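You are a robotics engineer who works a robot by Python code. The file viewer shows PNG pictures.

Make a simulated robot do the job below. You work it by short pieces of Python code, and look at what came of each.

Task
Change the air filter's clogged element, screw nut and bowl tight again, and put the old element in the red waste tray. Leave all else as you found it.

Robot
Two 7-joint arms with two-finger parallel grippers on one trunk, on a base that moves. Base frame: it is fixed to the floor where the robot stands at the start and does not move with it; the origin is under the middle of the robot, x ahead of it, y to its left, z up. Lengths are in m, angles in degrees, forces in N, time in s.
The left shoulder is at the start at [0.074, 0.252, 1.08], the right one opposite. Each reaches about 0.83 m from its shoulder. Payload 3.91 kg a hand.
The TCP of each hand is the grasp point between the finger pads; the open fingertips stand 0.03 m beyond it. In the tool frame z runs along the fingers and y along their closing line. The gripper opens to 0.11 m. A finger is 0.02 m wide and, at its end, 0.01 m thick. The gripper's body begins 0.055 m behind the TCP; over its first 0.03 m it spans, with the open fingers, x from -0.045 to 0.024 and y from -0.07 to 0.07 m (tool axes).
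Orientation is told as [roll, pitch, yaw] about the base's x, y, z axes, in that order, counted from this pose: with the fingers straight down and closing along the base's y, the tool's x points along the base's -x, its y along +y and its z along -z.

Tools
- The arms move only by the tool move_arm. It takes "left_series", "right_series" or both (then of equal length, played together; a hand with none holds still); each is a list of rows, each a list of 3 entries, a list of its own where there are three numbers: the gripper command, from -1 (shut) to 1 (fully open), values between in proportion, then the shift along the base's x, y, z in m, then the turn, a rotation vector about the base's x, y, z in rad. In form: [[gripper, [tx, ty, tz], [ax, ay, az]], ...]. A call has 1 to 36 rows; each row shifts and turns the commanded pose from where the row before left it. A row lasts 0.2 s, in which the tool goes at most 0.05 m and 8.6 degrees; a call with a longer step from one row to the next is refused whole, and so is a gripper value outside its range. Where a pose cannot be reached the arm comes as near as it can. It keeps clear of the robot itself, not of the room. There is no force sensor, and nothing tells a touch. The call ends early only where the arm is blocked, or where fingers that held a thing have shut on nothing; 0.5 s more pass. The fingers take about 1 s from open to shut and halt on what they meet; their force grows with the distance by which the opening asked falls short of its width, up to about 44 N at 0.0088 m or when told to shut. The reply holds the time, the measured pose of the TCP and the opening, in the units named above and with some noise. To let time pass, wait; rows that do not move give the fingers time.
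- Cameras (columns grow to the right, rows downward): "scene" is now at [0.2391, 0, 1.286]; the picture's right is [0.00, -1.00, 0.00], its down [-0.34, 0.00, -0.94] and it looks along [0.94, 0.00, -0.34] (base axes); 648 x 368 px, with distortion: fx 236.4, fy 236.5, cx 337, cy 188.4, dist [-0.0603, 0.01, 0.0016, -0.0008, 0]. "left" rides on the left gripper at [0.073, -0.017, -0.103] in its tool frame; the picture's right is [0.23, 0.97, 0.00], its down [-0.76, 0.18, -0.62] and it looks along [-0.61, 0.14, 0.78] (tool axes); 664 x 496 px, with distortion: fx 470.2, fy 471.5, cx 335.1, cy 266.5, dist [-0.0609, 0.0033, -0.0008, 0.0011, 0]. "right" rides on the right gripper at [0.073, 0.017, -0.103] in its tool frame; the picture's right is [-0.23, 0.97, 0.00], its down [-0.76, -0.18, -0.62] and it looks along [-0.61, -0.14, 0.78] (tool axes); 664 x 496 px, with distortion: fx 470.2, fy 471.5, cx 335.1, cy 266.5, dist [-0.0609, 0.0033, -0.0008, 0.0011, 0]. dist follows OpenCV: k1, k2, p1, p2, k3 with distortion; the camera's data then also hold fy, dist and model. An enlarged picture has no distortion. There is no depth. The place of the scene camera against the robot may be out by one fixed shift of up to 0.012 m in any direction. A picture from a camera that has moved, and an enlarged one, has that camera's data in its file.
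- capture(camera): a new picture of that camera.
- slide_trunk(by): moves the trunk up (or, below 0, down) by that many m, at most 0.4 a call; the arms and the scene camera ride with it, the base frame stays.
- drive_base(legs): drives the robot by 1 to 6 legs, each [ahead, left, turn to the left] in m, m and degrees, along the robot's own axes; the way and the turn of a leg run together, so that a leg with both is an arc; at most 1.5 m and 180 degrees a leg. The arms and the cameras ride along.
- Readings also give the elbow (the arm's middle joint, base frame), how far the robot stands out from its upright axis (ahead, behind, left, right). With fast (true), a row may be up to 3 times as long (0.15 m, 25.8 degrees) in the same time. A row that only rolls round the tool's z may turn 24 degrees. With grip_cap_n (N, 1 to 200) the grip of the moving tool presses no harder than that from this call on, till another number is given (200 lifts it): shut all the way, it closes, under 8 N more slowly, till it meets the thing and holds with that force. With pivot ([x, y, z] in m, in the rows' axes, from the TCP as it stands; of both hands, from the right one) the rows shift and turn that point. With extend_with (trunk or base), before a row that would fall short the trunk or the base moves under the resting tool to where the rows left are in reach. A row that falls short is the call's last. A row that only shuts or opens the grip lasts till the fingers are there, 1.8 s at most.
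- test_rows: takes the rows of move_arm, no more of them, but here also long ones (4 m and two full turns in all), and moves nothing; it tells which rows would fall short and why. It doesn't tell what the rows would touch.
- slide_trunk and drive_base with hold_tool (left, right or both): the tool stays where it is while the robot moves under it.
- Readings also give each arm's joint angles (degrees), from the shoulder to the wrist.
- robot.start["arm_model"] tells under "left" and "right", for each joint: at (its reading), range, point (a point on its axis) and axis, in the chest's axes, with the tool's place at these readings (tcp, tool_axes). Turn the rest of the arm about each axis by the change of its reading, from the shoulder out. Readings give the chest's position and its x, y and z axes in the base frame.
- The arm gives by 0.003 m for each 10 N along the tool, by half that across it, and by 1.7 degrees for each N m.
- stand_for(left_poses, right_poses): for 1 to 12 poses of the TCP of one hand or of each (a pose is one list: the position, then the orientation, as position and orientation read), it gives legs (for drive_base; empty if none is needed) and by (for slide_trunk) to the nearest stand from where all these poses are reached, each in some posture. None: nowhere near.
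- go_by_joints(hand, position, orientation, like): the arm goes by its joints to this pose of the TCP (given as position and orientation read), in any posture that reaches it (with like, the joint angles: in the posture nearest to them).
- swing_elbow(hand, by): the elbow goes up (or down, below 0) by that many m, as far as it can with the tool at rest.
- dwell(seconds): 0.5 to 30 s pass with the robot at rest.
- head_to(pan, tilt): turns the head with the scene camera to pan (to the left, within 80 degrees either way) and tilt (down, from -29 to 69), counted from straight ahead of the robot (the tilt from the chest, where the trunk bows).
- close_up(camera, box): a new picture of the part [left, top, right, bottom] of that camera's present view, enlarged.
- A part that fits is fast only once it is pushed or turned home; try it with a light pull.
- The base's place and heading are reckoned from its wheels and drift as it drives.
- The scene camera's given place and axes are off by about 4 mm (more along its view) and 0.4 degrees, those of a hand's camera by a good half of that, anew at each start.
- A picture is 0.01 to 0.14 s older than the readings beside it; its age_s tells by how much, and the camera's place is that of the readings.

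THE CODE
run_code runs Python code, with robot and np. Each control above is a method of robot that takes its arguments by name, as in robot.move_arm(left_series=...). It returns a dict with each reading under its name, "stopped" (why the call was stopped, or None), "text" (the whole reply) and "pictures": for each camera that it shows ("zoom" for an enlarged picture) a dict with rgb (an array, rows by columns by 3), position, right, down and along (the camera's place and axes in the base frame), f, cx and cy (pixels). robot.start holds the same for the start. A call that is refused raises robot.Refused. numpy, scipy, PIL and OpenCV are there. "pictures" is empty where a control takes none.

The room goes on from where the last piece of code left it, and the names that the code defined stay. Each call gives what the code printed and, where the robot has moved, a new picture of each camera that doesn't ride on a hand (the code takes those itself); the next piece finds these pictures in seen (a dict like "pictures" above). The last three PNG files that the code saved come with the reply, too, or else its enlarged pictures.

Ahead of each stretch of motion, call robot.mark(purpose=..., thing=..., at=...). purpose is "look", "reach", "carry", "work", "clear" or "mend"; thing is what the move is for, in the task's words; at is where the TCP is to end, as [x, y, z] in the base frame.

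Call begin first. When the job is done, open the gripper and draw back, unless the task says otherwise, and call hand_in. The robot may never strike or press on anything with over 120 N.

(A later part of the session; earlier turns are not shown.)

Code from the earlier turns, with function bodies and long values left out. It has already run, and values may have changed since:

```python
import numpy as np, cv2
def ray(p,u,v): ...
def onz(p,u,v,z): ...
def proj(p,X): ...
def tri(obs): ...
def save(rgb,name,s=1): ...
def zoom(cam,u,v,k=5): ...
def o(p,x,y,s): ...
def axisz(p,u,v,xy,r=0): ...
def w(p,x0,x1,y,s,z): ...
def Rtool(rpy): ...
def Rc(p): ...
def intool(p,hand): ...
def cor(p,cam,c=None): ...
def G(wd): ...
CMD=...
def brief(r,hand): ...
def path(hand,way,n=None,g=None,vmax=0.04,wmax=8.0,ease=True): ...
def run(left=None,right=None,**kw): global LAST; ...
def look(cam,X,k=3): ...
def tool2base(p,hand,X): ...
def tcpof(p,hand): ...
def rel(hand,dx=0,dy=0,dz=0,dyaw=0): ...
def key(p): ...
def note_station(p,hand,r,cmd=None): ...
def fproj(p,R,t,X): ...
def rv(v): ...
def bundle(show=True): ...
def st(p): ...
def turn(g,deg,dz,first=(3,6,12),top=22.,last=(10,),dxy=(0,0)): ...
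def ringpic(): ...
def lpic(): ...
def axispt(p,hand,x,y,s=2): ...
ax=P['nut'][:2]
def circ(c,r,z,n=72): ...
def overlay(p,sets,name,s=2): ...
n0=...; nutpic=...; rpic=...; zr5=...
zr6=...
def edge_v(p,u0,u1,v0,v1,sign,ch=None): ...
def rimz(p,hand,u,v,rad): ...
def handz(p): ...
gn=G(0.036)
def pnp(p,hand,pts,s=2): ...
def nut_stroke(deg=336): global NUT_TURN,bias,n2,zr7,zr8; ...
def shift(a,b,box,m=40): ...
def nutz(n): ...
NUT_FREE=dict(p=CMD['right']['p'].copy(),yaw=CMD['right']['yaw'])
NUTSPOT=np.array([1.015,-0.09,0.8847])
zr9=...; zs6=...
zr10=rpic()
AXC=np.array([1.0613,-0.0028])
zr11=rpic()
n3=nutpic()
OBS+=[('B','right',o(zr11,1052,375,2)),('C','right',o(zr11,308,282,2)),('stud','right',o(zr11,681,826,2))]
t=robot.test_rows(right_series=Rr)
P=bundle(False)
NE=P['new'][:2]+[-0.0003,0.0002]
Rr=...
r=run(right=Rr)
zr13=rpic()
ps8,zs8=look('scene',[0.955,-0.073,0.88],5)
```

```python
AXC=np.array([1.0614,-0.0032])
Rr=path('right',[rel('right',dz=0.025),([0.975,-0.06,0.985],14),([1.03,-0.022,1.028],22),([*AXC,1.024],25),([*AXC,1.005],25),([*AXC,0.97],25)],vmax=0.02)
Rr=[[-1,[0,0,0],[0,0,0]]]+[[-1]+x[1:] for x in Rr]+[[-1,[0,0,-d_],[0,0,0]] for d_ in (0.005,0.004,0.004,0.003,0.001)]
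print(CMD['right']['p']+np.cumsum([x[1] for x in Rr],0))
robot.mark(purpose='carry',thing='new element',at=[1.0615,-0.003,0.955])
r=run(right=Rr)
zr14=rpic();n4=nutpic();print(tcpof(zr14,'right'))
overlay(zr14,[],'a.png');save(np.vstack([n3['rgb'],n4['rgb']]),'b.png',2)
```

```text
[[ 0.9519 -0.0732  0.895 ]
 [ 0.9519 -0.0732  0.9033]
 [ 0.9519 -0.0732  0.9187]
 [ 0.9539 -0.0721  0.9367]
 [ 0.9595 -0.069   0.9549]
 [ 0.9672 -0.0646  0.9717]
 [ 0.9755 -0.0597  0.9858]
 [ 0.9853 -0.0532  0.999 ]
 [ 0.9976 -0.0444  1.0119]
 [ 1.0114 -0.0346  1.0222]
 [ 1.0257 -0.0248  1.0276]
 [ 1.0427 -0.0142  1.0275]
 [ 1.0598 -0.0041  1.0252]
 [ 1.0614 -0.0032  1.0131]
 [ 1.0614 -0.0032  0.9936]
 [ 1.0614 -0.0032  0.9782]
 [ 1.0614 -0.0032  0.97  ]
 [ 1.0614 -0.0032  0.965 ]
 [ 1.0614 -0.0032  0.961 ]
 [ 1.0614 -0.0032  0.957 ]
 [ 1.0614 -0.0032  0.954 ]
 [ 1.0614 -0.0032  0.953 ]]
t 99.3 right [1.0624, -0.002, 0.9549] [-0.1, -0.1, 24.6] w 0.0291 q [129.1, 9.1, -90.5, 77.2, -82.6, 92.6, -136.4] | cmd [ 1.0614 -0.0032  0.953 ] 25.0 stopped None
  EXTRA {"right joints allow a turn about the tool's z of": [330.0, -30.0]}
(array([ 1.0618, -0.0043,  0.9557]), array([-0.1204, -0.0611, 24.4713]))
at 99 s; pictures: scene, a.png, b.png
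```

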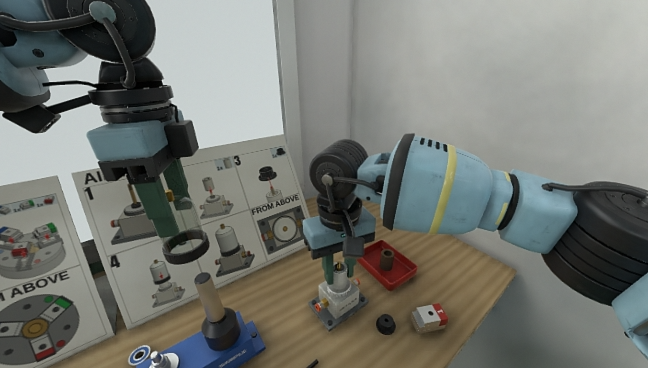

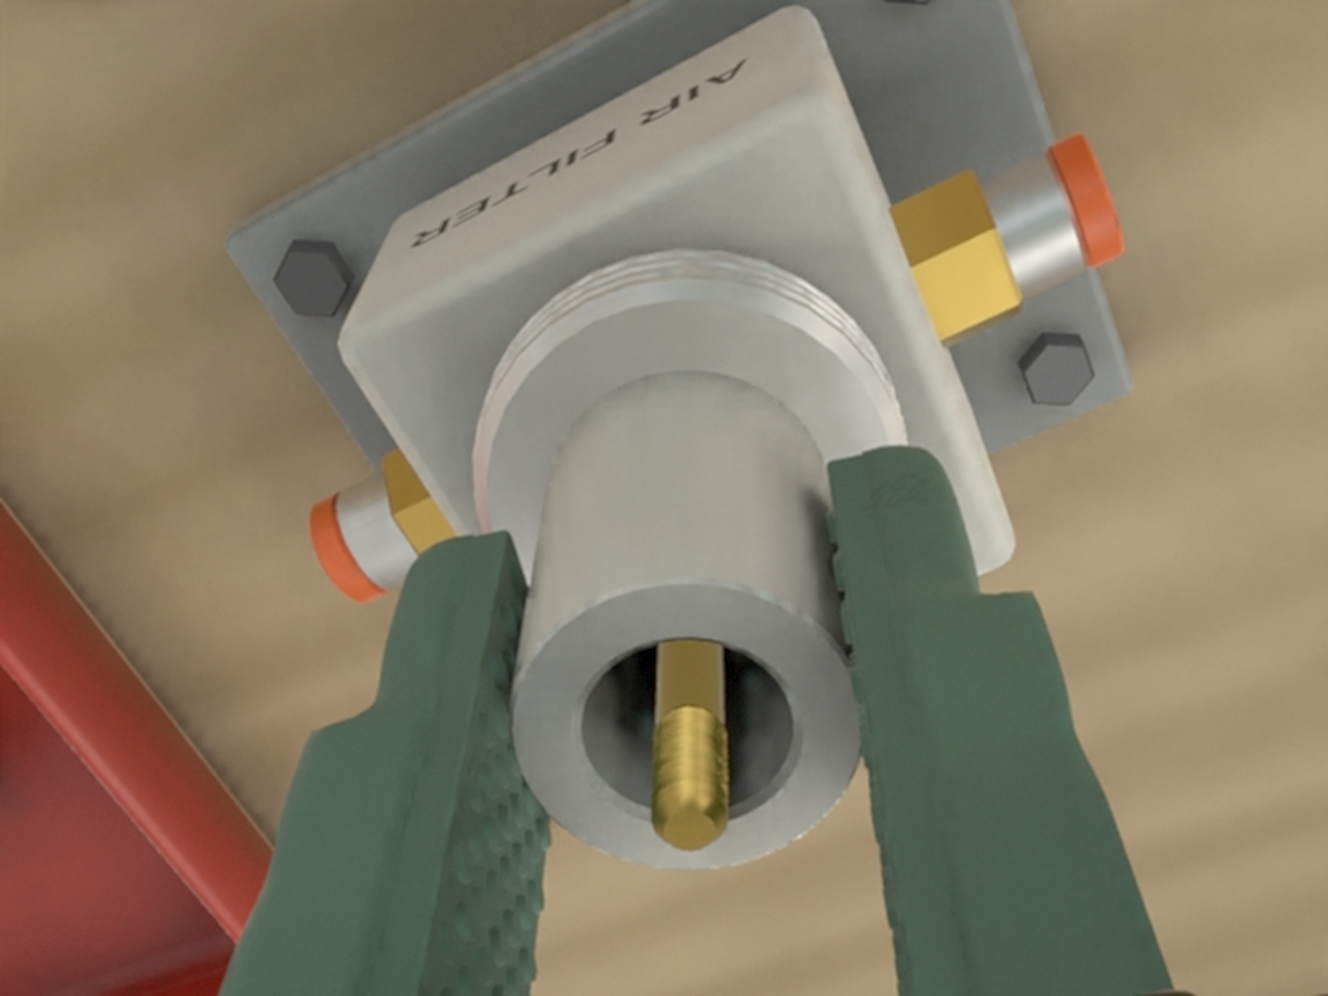

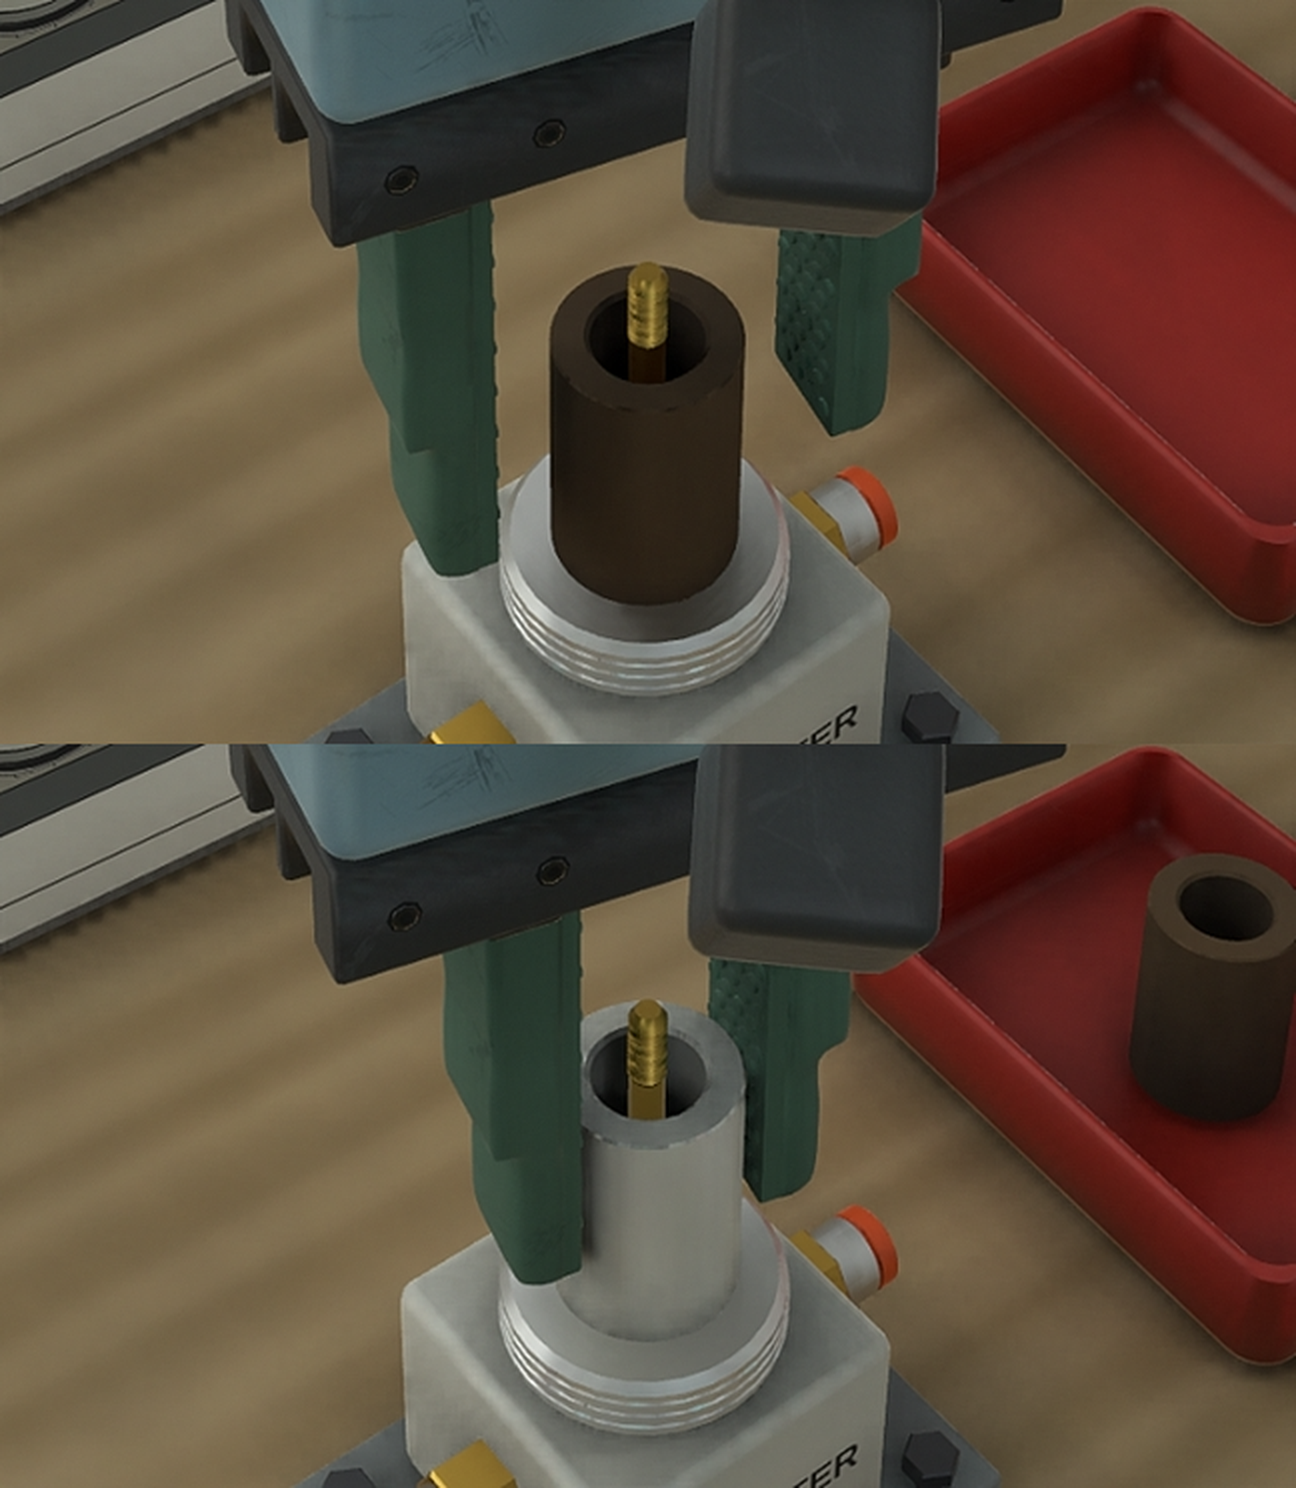

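```python
b=shift(n3,n4,(260,320,390,355),15);print(b,shift(n3,n4,(314,128,334,175),15))
def prof(p,u0,u1,v0,v1): return np.round(p['rgb'].astype(float).mean(2)[v0:v1,u0:u1].mean(1)).astype(int)
print(prof(n3,320,328,186,212));print(prof(n4,320,328,183,209))
print(prof(n3,320,328,296,310));print(prof(n4,320,328,293,307))
save(np.hstack([n3['rgb'][123:353,240:410],n4['rgb'][120:350,240:410]]),'a.png',4)
```

```text
(np.float64(-0.3928183913230896), np.float64(-2.5761049687862396), np.float32(0.88325524)) (np.float64(-0.1697106510400772), np.float64(-0.779749870300293), np.float32(0.59252703))
[14 13 12 12 11 14 34 37 35 35 35 34 34 34 34 34 34 34 35 37 37 35 34 35
 35 35]
[ 54  54  54  54  56  79  94  97  95  96  96  96  97  97  97  96  96  97
 100 103 119 118 117 117 117 117]
[30 29 29 28 27 24 32 48 51 50 50 51 53 54]
[100  96  92  91  88  87 103 107 105 105 106 107 107 108]
at 99 s; pictures: a.png
```

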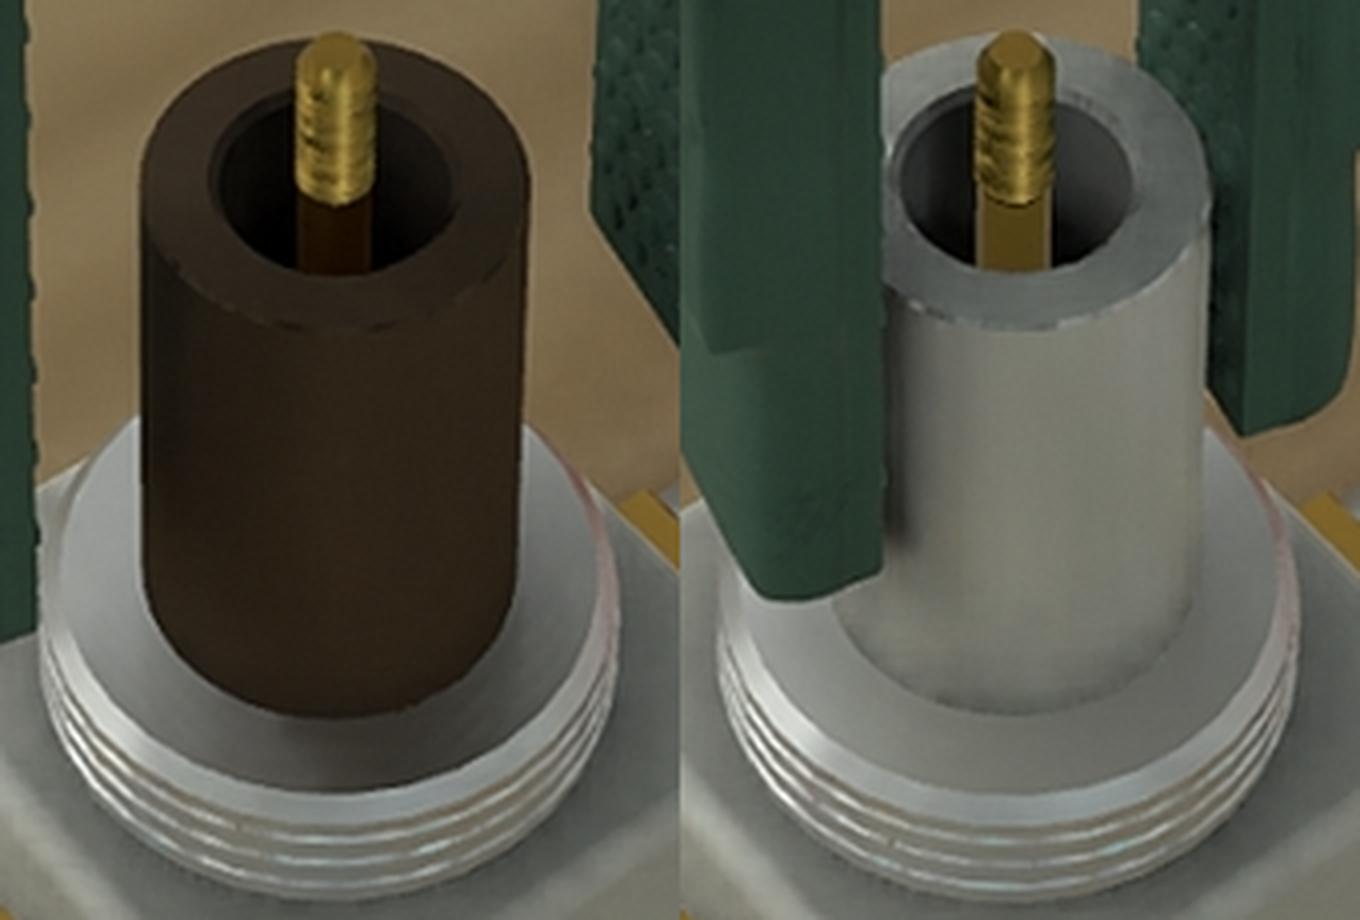

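```python
robot.mark(purpose='clear',thing='new element',at=[1.0615,-0.003,1.005])
r=run(right=[[G(0.048),[0,0,0],[0,0,0]]])
zr15=rpic()
Rr=path('right',[rel('right',dz=0.02),([*AXC,1.0],27),([1.045,-0.033,1.012],31),([1.02,-0.08,0.97],38),([1.015,-0.09,0.92],40),(NUTSPOT,40)],vmax=0.025,g=G(0.042))
print(CMD['right']['p']+np.cumsum([x[1] for x in Rr],0))
robot.mark(purpose='reach',thing='nut',at=list(map(float,NUTSPOT)))
r=run(right=Rr,grip_cap_n=200)
zr16=rpic();print(tcpof(zr16,'right'),shift(zr10,zr16,(300,270,390,370),15));n5=nutpic()
overlay(zr15,[],'c.png',1);overlay(zr16,[],'a.png');overlay(n5,[],'b.png')
```

```text
t 99.9 right [1.0614, -0.0033, 0.9529] [-0.1, -0.1, 24.6] w 0.048 q [129.0, 9.2, -90.6, 77.3, -82.7, 92.4, -136.4] | cmd [ 1.0614 -0.0032  0.953 ] 25.0 stopped None
  EXTRA {"right joints allow a turn about the tool's z of": [330.0, -30.0]}
[[ 1.0614 -0.0032  0.9631]
 [ 1.0614 -0.0032  0.9831]
 [ 1.0609 -0.0041  1.0023]
 [ 1.0497 -0.0243  1.011 ]
 [ 1.0393 -0.0436  1.0094]
 [ 1.0296 -0.0618  0.9962]
 [ 1.022  -0.0761  0.9778]
 [ 1.0182 -0.0837  0.9592]
 [ 1.0157 -0.0887  0.9367]
 [ 1.015  -0.09    0.9139]
 [ 1.015  -0.09    0.8949]
 [ 1.015  -0.09    0.8847]]
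t 102.7 right [1.015, -0.0907, 0.8862] [0.2, -0.1, 39.5] w 0.0422 q [122.6, 26.8, -92.7, 100.5, -89.0, 87.6, -145.8] | cmd [ 1.015  -0.09    0.8847] 40.0 stopped None
  EXTRA {"right joints allow a turn about the tool's z of": [320.0, -20.0]}
(array([ 1.0166, -0.0901,  0.8864]), array([ 0.321 , -0.0537, 39.3624])) (np.float64(-1.3406588435173035), np.float64(-3.513617128133774), np.float32(0.9858594))
at 103 s; pictures: scene, c.png, a.png, b.png
```

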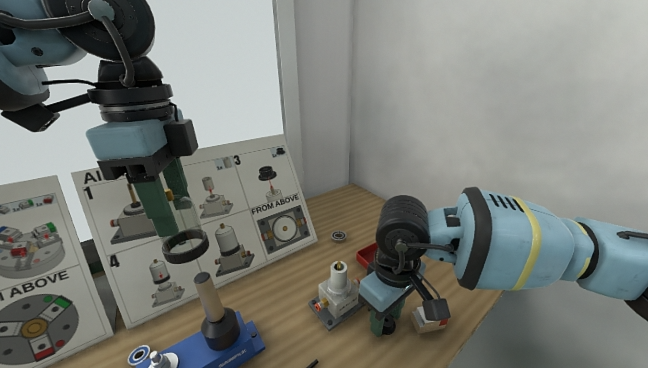

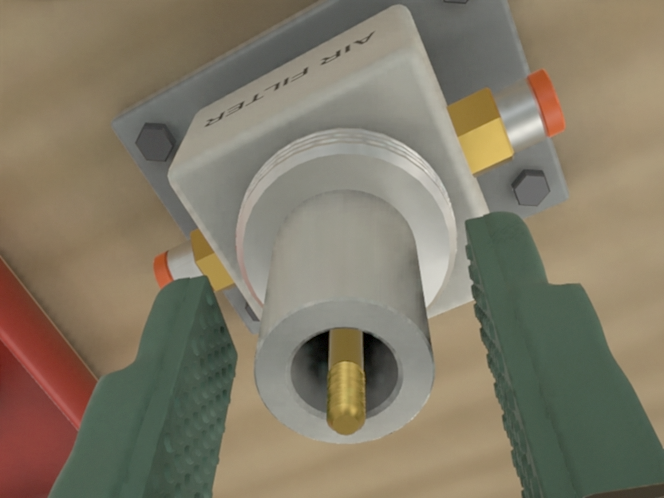

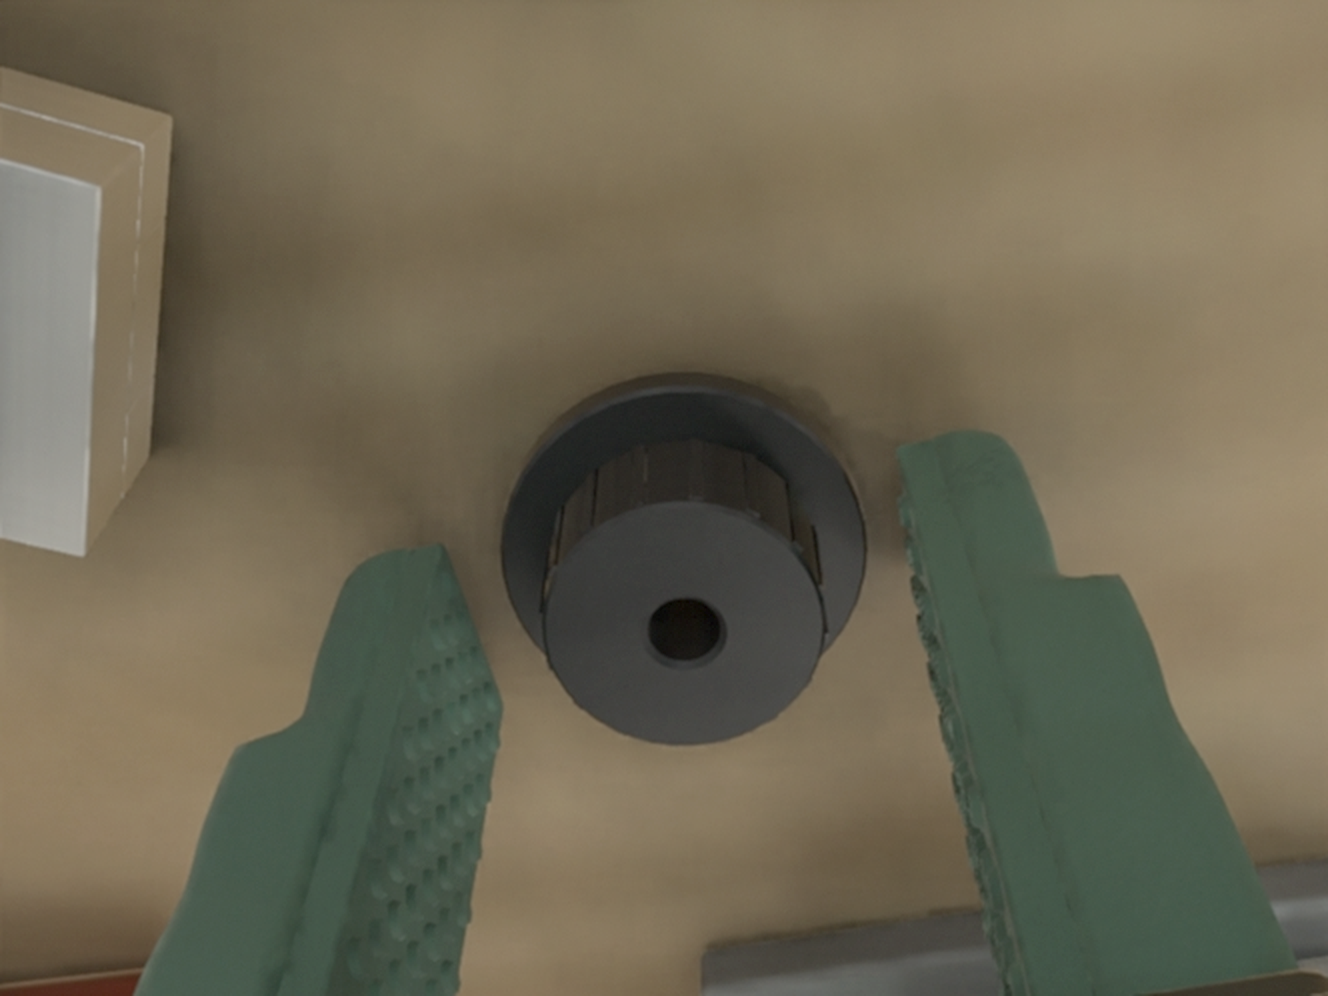

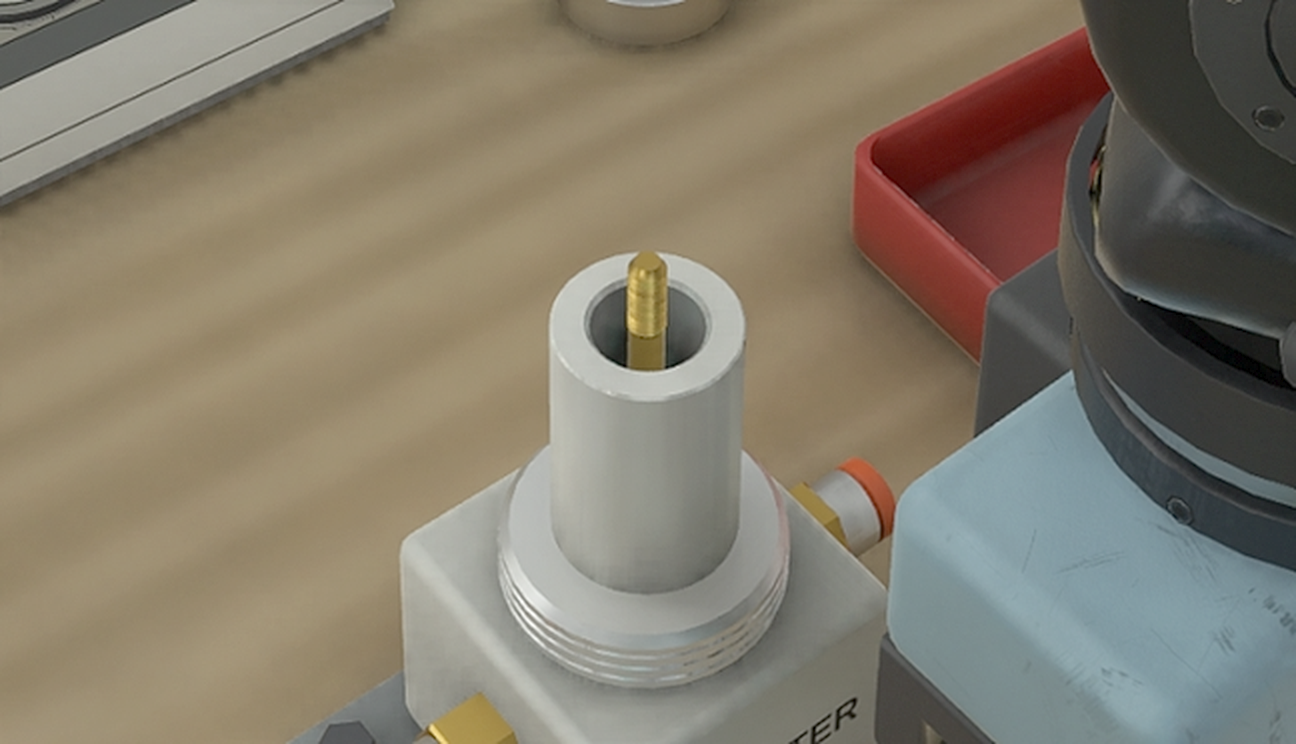

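```python
robot.mark(purpose='carry',thing='nut',at=[1.0615,-0.003,0.991])
r=run(right=[[G(0.033),[-0.0006,-0.0006,-0.0003],[0,0,0]],[-1,[0,0,0],[0,0,0]]])
zr17=rpic();print(shift(zr10,zr17,(300,270,390,370),15))
NC=NUT_FREE['p'][:2]
Rr=path('right',[rel('right',dz=0.025),([1.018,-0.083,0.97],44),([1.042,-0.04,1.016],49),([*NC,1.014],52),([*NC,1.003],52)],vmax=0.022)
print(CMD['right']['p']+np.cumsum([x[1] for x in Rr],0))
r=run(right=Rr)
zr18=rpic();n6=nutpic();print(tcpof(zr18,'right'))
overlay(zr18,[],'a.png');overlay(n6,[],'b.png')
```

```text
t 103.7 right [1.0158, -0.0902, 0.8848] [0.2, -0.1, 39.5] w 0.024 q [122.5, 27.0, -92.6, 100.8, -89.1, 87.6, -145.7] | cmd [ 1.0144 -0.0906  0.8844] 40.0 stopped None
  EXTRA {"right joints allow a turn about the tool's z of": [320.0, -20.0]}
(np.float64(-0.16019479930400848), np.float64(1.8407733887434006), np.float32(0.9445069))
[[ 1.0144 -0.0906  0.8932]
 [ 1.0144 -0.0906  0.9097]
 [ 1.0149 -0.0896  0.9299]
 [ 1.016  -0.0871  0.95  ]
 [ 1.0178 -0.0835  0.9681]
 [ 1.0215 -0.0766  0.9851]
 [ 1.0286 -0.064   1.0022]
 [ 1.0372 -0.0488  1.0138]
 [ 1.0461 -0.0323  1.0159]
 [ 1.0574 -0.0103  1.0152]
 [ 1.0613 -0.0027  1.0131]
 [ 1.0613 -0.0027  1.003 ]]
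t 106.5 right [1.0622, -0.0023, 1.0027] [0.0, 0.2, 51.4] w 0.024 q [131.9, 8.0, -86.2, 74.2, -81.0, 98.2, -164.3] | cmd [ 1.0613 -0.0027  1.003 ] 52.0 stopped None
  EXTRA {"right joints allow a turn about the tool's z of": [360.0, 0.0]}
(array([ 1.0623, -0.0021,  1.0038]), array([-0.0731,  0.2173, 51.4144]))
at 106 s; pictures: scene, a.png, b.png
```

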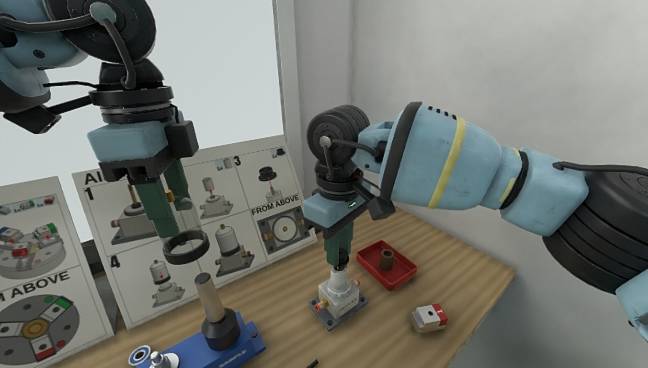

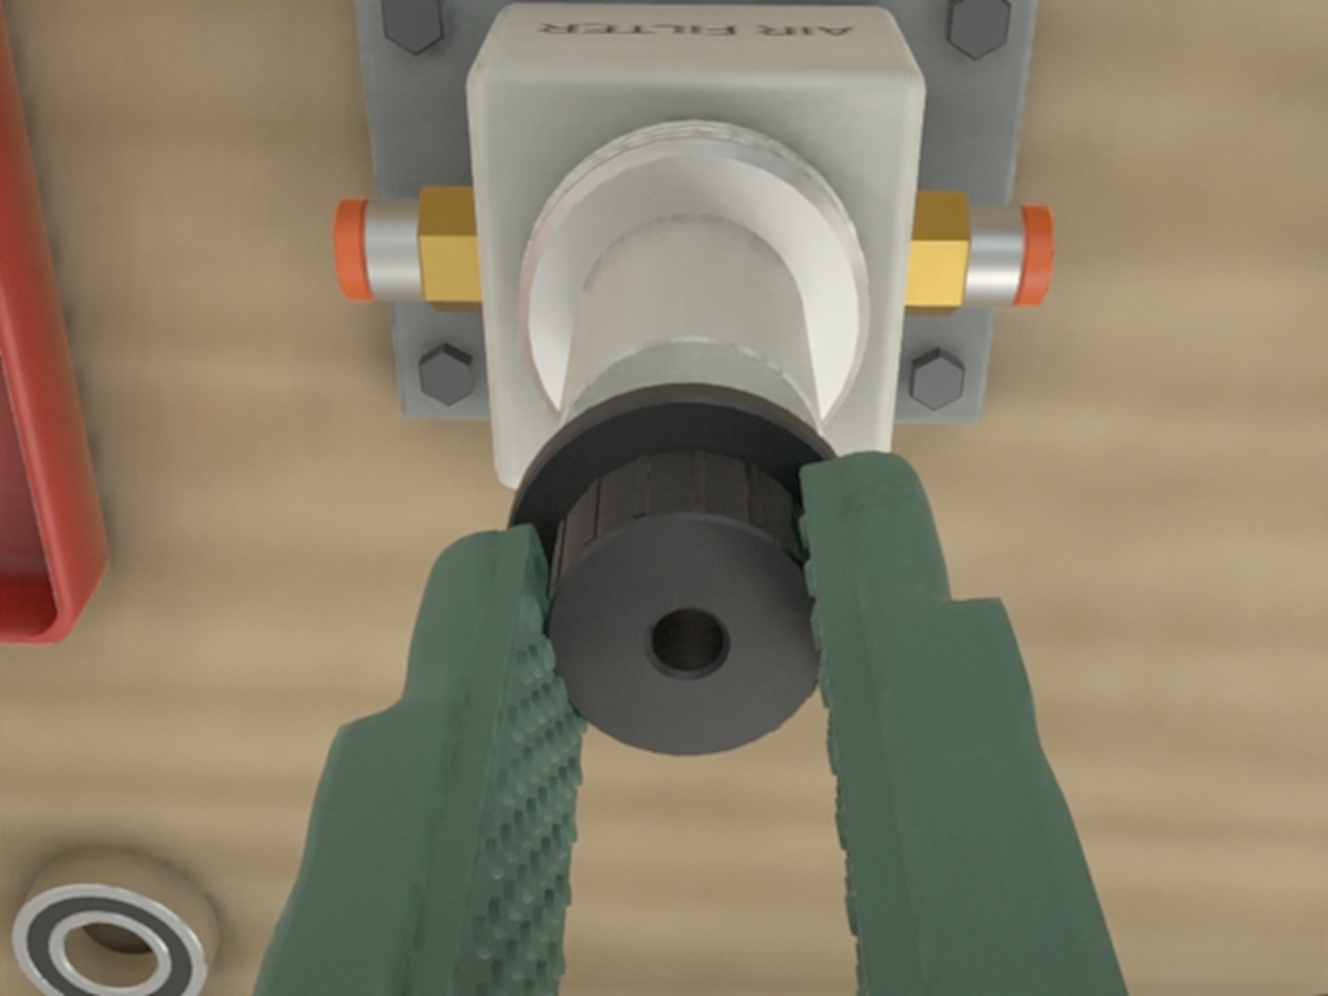

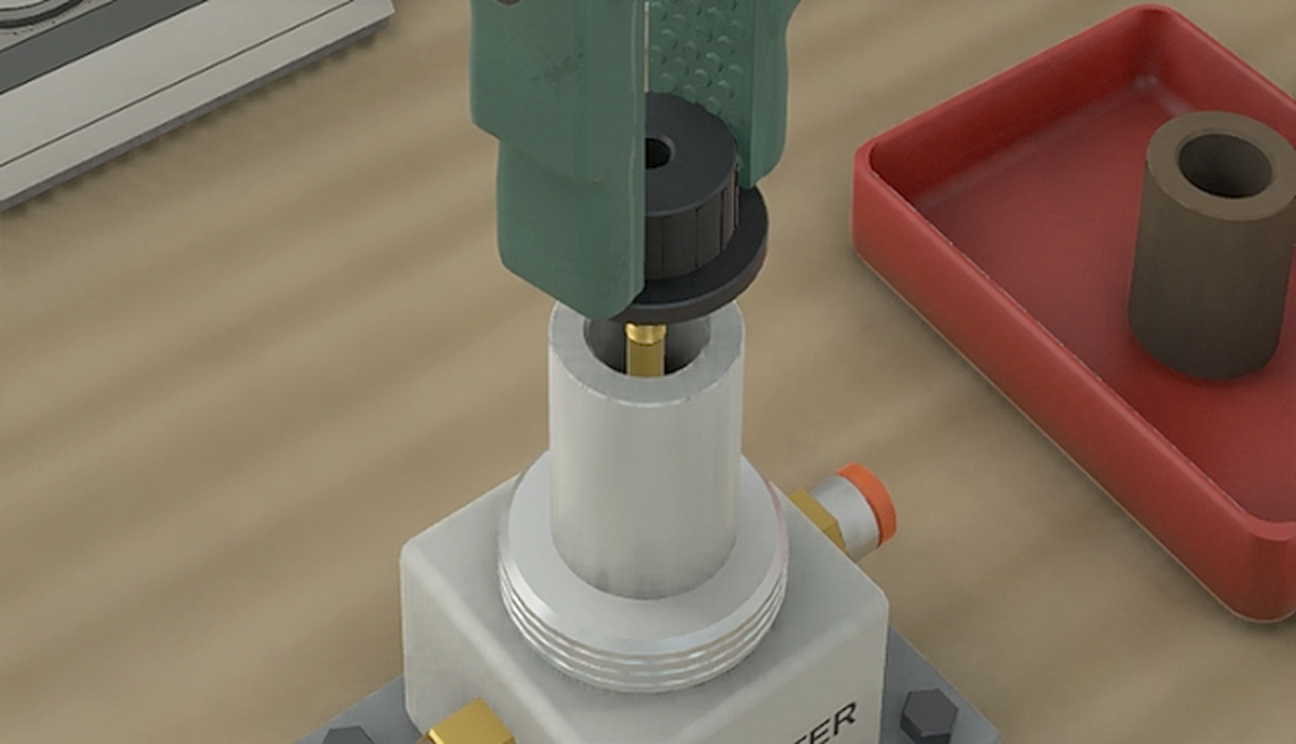

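```python
tp=pnp(zr18,'right',[('A',(977,28)),('C',(413,23)),('B',(936,384)),('D',(446,380))]);print(tp,axispt(zr18,'right',687,643))
dd=np.r_[P['stud'][:2],0]-tp[0];print(dd)
if np.abs(dd[:2]).max()<0.0012:
    dz=(P['nut'][2]+0.003+0.019-0.0012)-tp[0][2];print(dz)
    r=run(right=[[-1,[float(dd[0]),float(dd[1]),-0.002],[0,0,0]]]+[[-1,[0,0,float((dz+0.002)*k)],[0,0,0]] for k in (0.3,0.3,0.25,0.15)])
    n7=nutpic();print('nut height',nutz(n7))
    if nutz(n7)<4.5:
        robot.mark(purpose='work',thing='nut',at=[1.0615,-0.003,0.988])
        r=run(right=turn(-1,-338,-0.00094,first=(4,8,16),top=22,last=(12,)));ON=338
        n8=nutpic();print('nut height',nutz(n8));zr19=rpic()
        overlay(zr19,[],'a.png');save(np.vstack([n7['rgb'],n8['rgb']]),'b.png',2)
    else: overlay(n7,[],'b.png')
```

```text
(array([ 1.062 , -0.0032,  1.005 ]), array([-0.0814,  0.2165, 51.38  ])) [ 0.0176 -0.075  18.9088]
[-0.0006 -0.0001 -1.005 ]
-0.015776885610611302
t 107.6 right [1.0627, -0.0021, 0.9897] [0.1, 0.1, 51.4] w 0.024 q [130.6, 8.5, -86.8, 75.4, -81.9, 96.9, -163.8] | cmd [ 1.0607 -0.0028  0.9872] 52.0 stopped None
  EXTRA {"right joints allow a turn about the tool's z of": [360.0, 0.0]}
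nut height 2.4312723920247996
t 111.6 right [1.0621, -0.0026, 0.9896] [0.2, -0.1, 73.6] w 0.024 q [148.9, 5.0, -114.8, 75.3, -56.7, 78.2, 167.0] | cmd [ 1.0607 -0.0028  0.9863] -286.0 stopped None
  EXTRA {"right joints allow a turn about the tool's z of": [20.0, -340.0]}
Traceback (most recent call last):
  File "code46", line 11, in <module>
    n8=nutpic();print('nut height',nutz(n8));zr19=rpic()
                                   ~~~~^^^^
  File "code36", line 8, in nutz
    a=shift(n1,n,(322,84,366,140));b=shift(n1,n,(260,290,390,345),15)
  File "code36", line 6, in shift
    return i-8+sub(*c[j,i-1:i+2]),j+max(t-m,0)-t+sub(*c[j-1:j+2,i]),c.max()
               ~~~^^^^^^^^^^^^^^^
TypeError: shift.<locals>.<lambda>() missing 1 required positional argument: 'z'
at 112 s; pictures: scene, 159_zoom.png, 161_zoom.png
```

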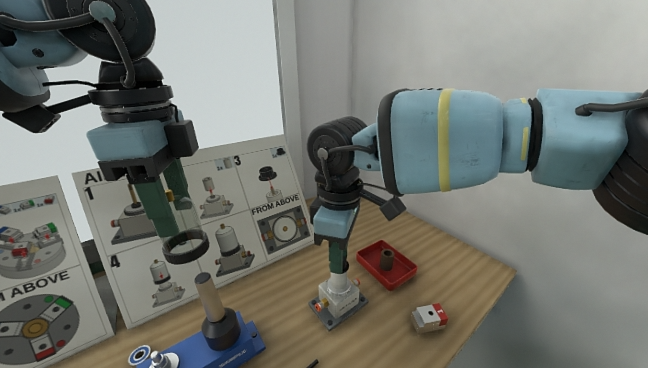

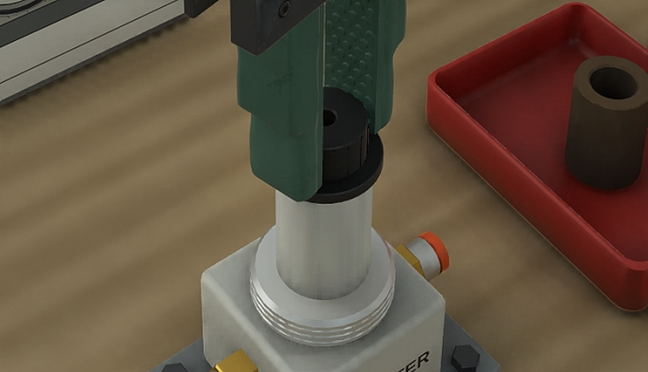

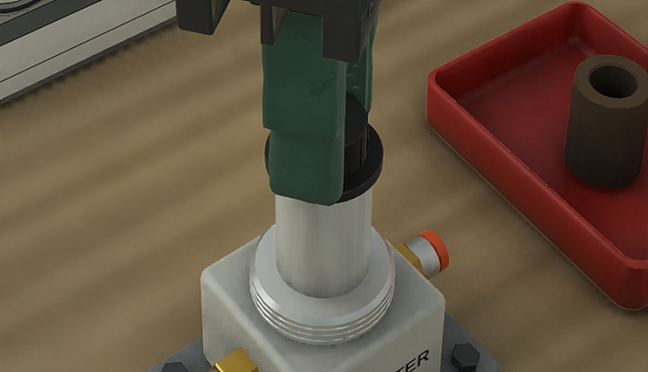

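```python
zr19=rpic()
def holecrop(p): return (255*(p['rgb'][285:360,307:382]/255.)**0.7).astype(np.uint8)
save(np.hstack([holecrop(p) for p in (zr5,zr6,zr8,zr19)]),'a.png',6)
overlay(zr19,[],'c.png')
save(np.hstack([n['rgb'][80:350,240:410] for n in (n0,n7,n8)]),'b.png',3.5)
```

```text
at 112 s; pictures: a.png, c.png, b.png
```

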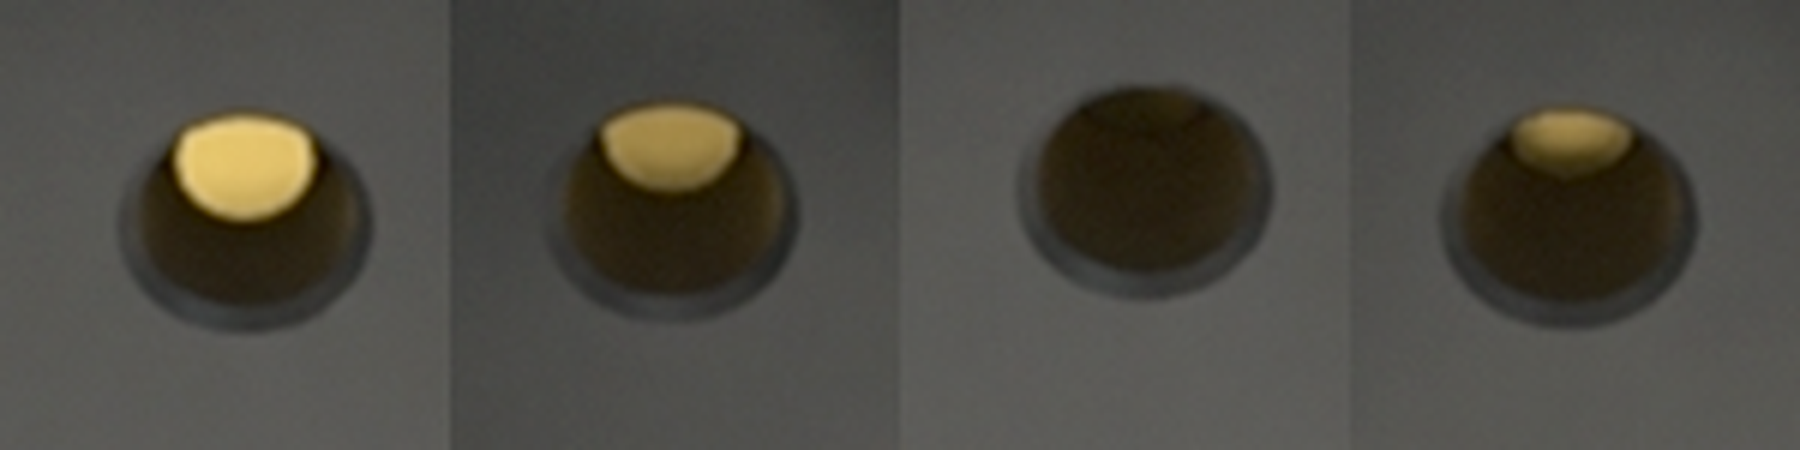

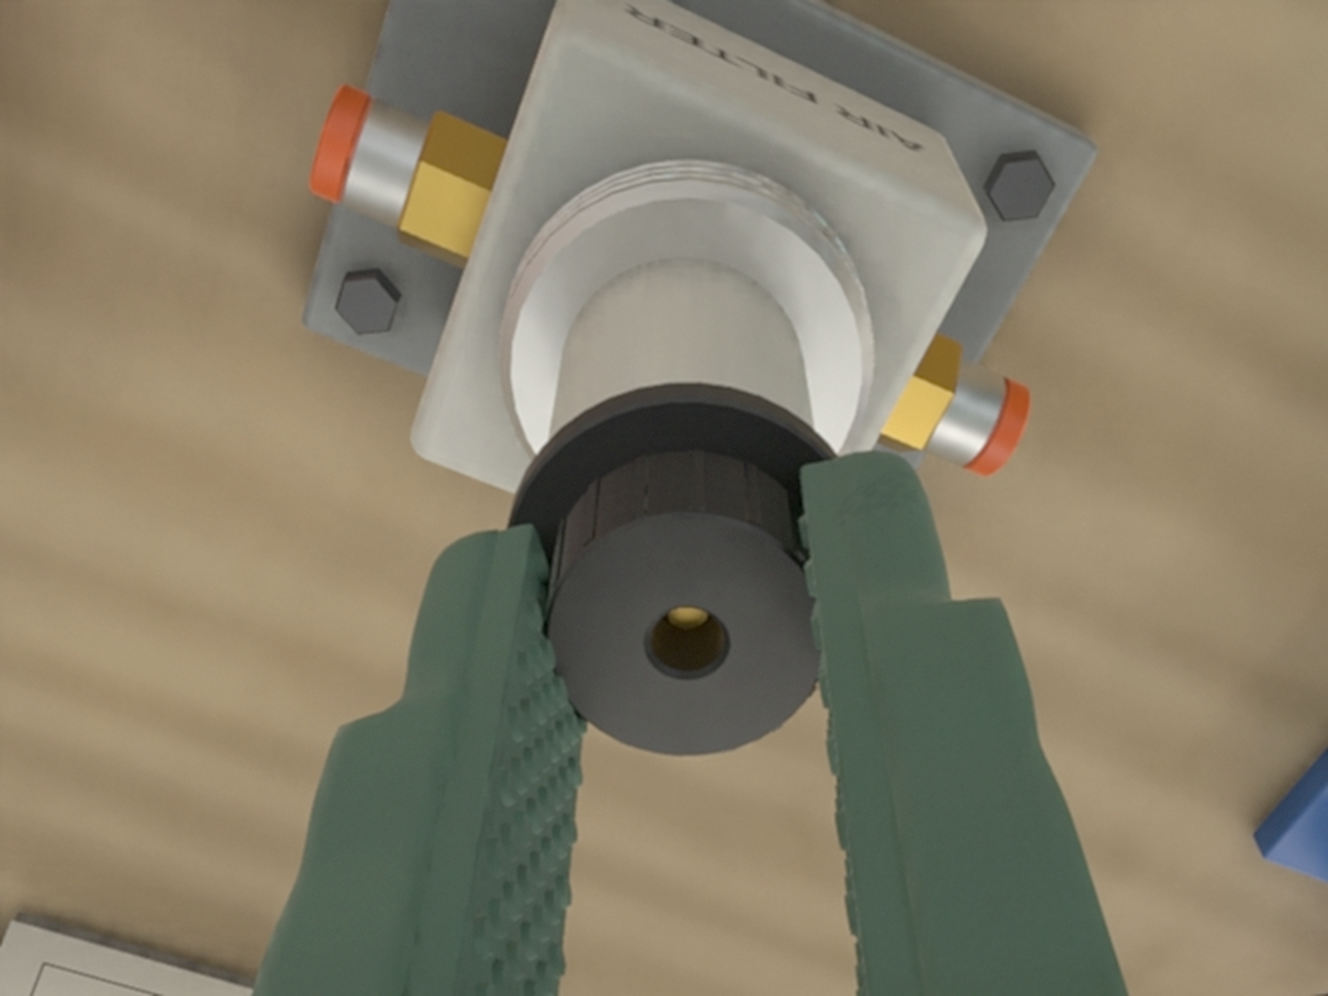

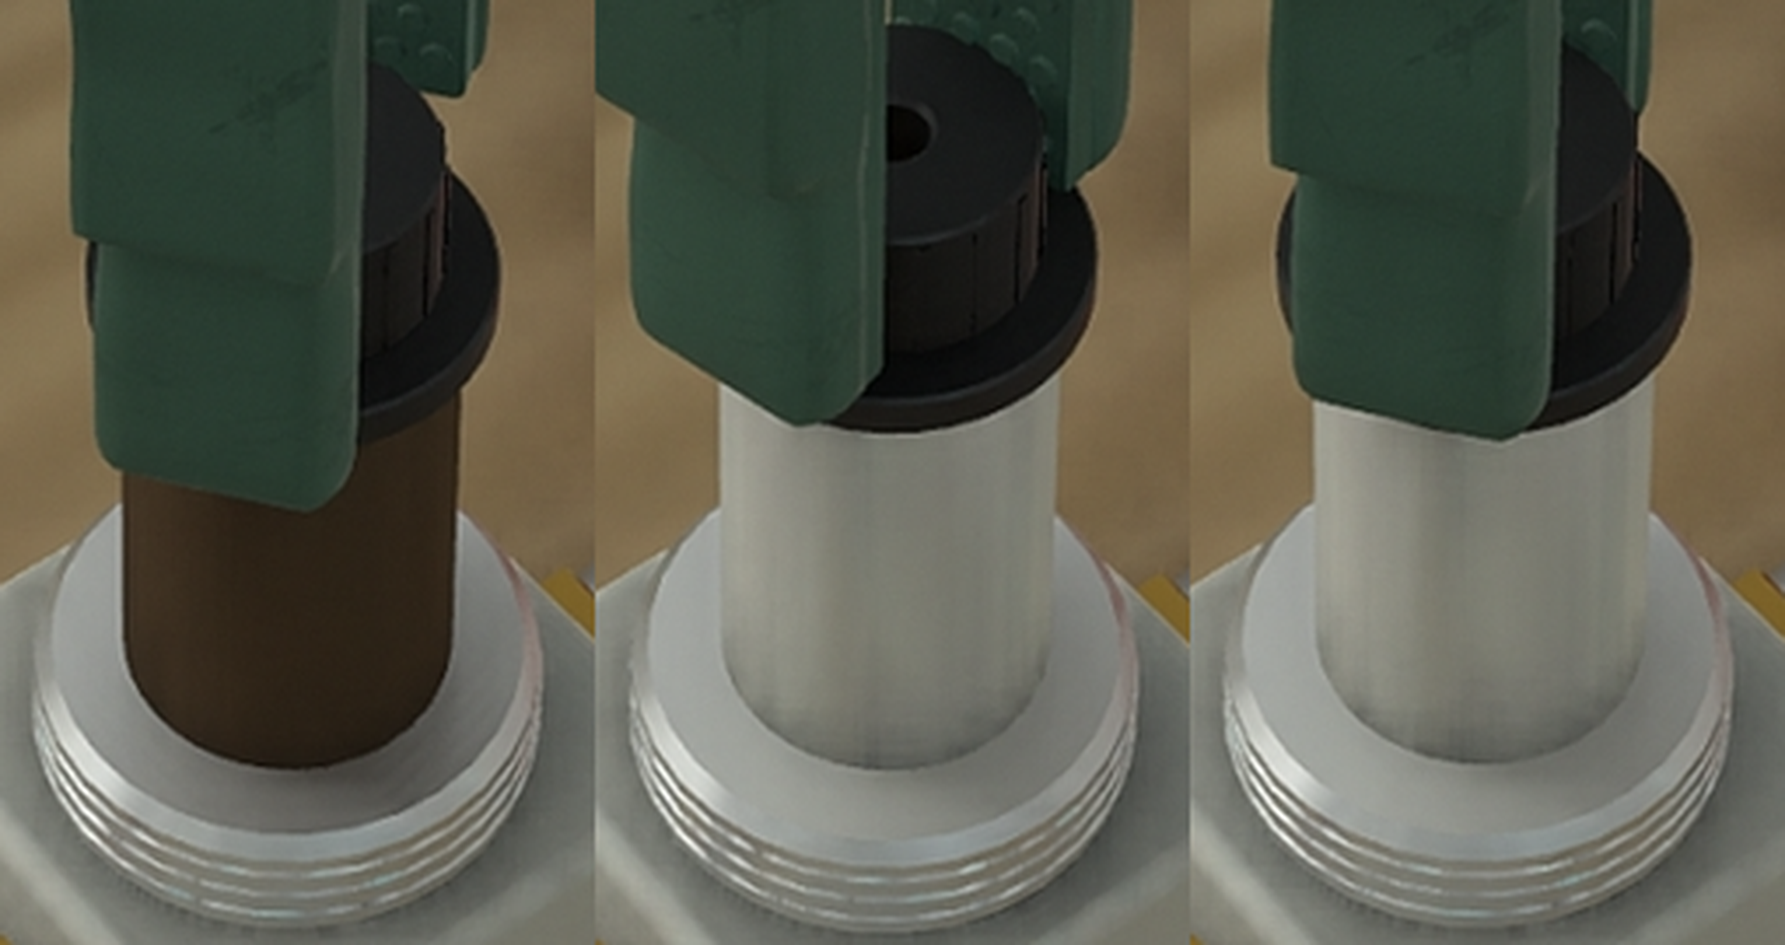

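```python
r=run(right=[[gn,[0,0,0.001],[0,0,0]],[gn,[0,0,0.001],[0,0,0]]]+turn(gn,337,0.0003,first=(12,),top=23.9,last=(12,),dxy=(0.0004,-0.0001)))
zr20=rpic()
r=run(right=[[-1,[0,0,0],[0,0,0]]]+turn(-1,-337,-0.00094-0.0005,first=(8,16),top=23,last=(12,)));ON+=337
zr21=rpic();n9=nutpic()
save(np.hstack([holecrop(p) for p in (zr5,zr19,zr20,zr21)]),'a.png',6)
overlay(zr21,[],'c.png')
```

```text
t 115.6 right [1.0609, -0.0047, 0.9901] [0.2, 0.1, 50.8] w 0.036 q [131.3, 8.6, -87.0, 75.5, -81.3, 96.8, -163.2] | cmd [ 1.0611 -0.0029  0.9886] 51.0 stopped None
  EXTRA {"right joints allow a turn about the tool's z of": [360.0, -10.0]}
t 119.8 right [1.0613, -0.0027, 0.9881] [0.2, 0.0, 73.5] w 0.0244 q [149.2, 5.0, -115.0, 75.5, -56.5, 78.1, 167.0] | cmd [ 1.0611 -0.0029  0.9871] -286.0 stopped None
  EXTRA {"right joints allow a turn about the tool's z of": [20.0, -340.0]}
at 120 s; pictures: scene, a.png, c.png
```

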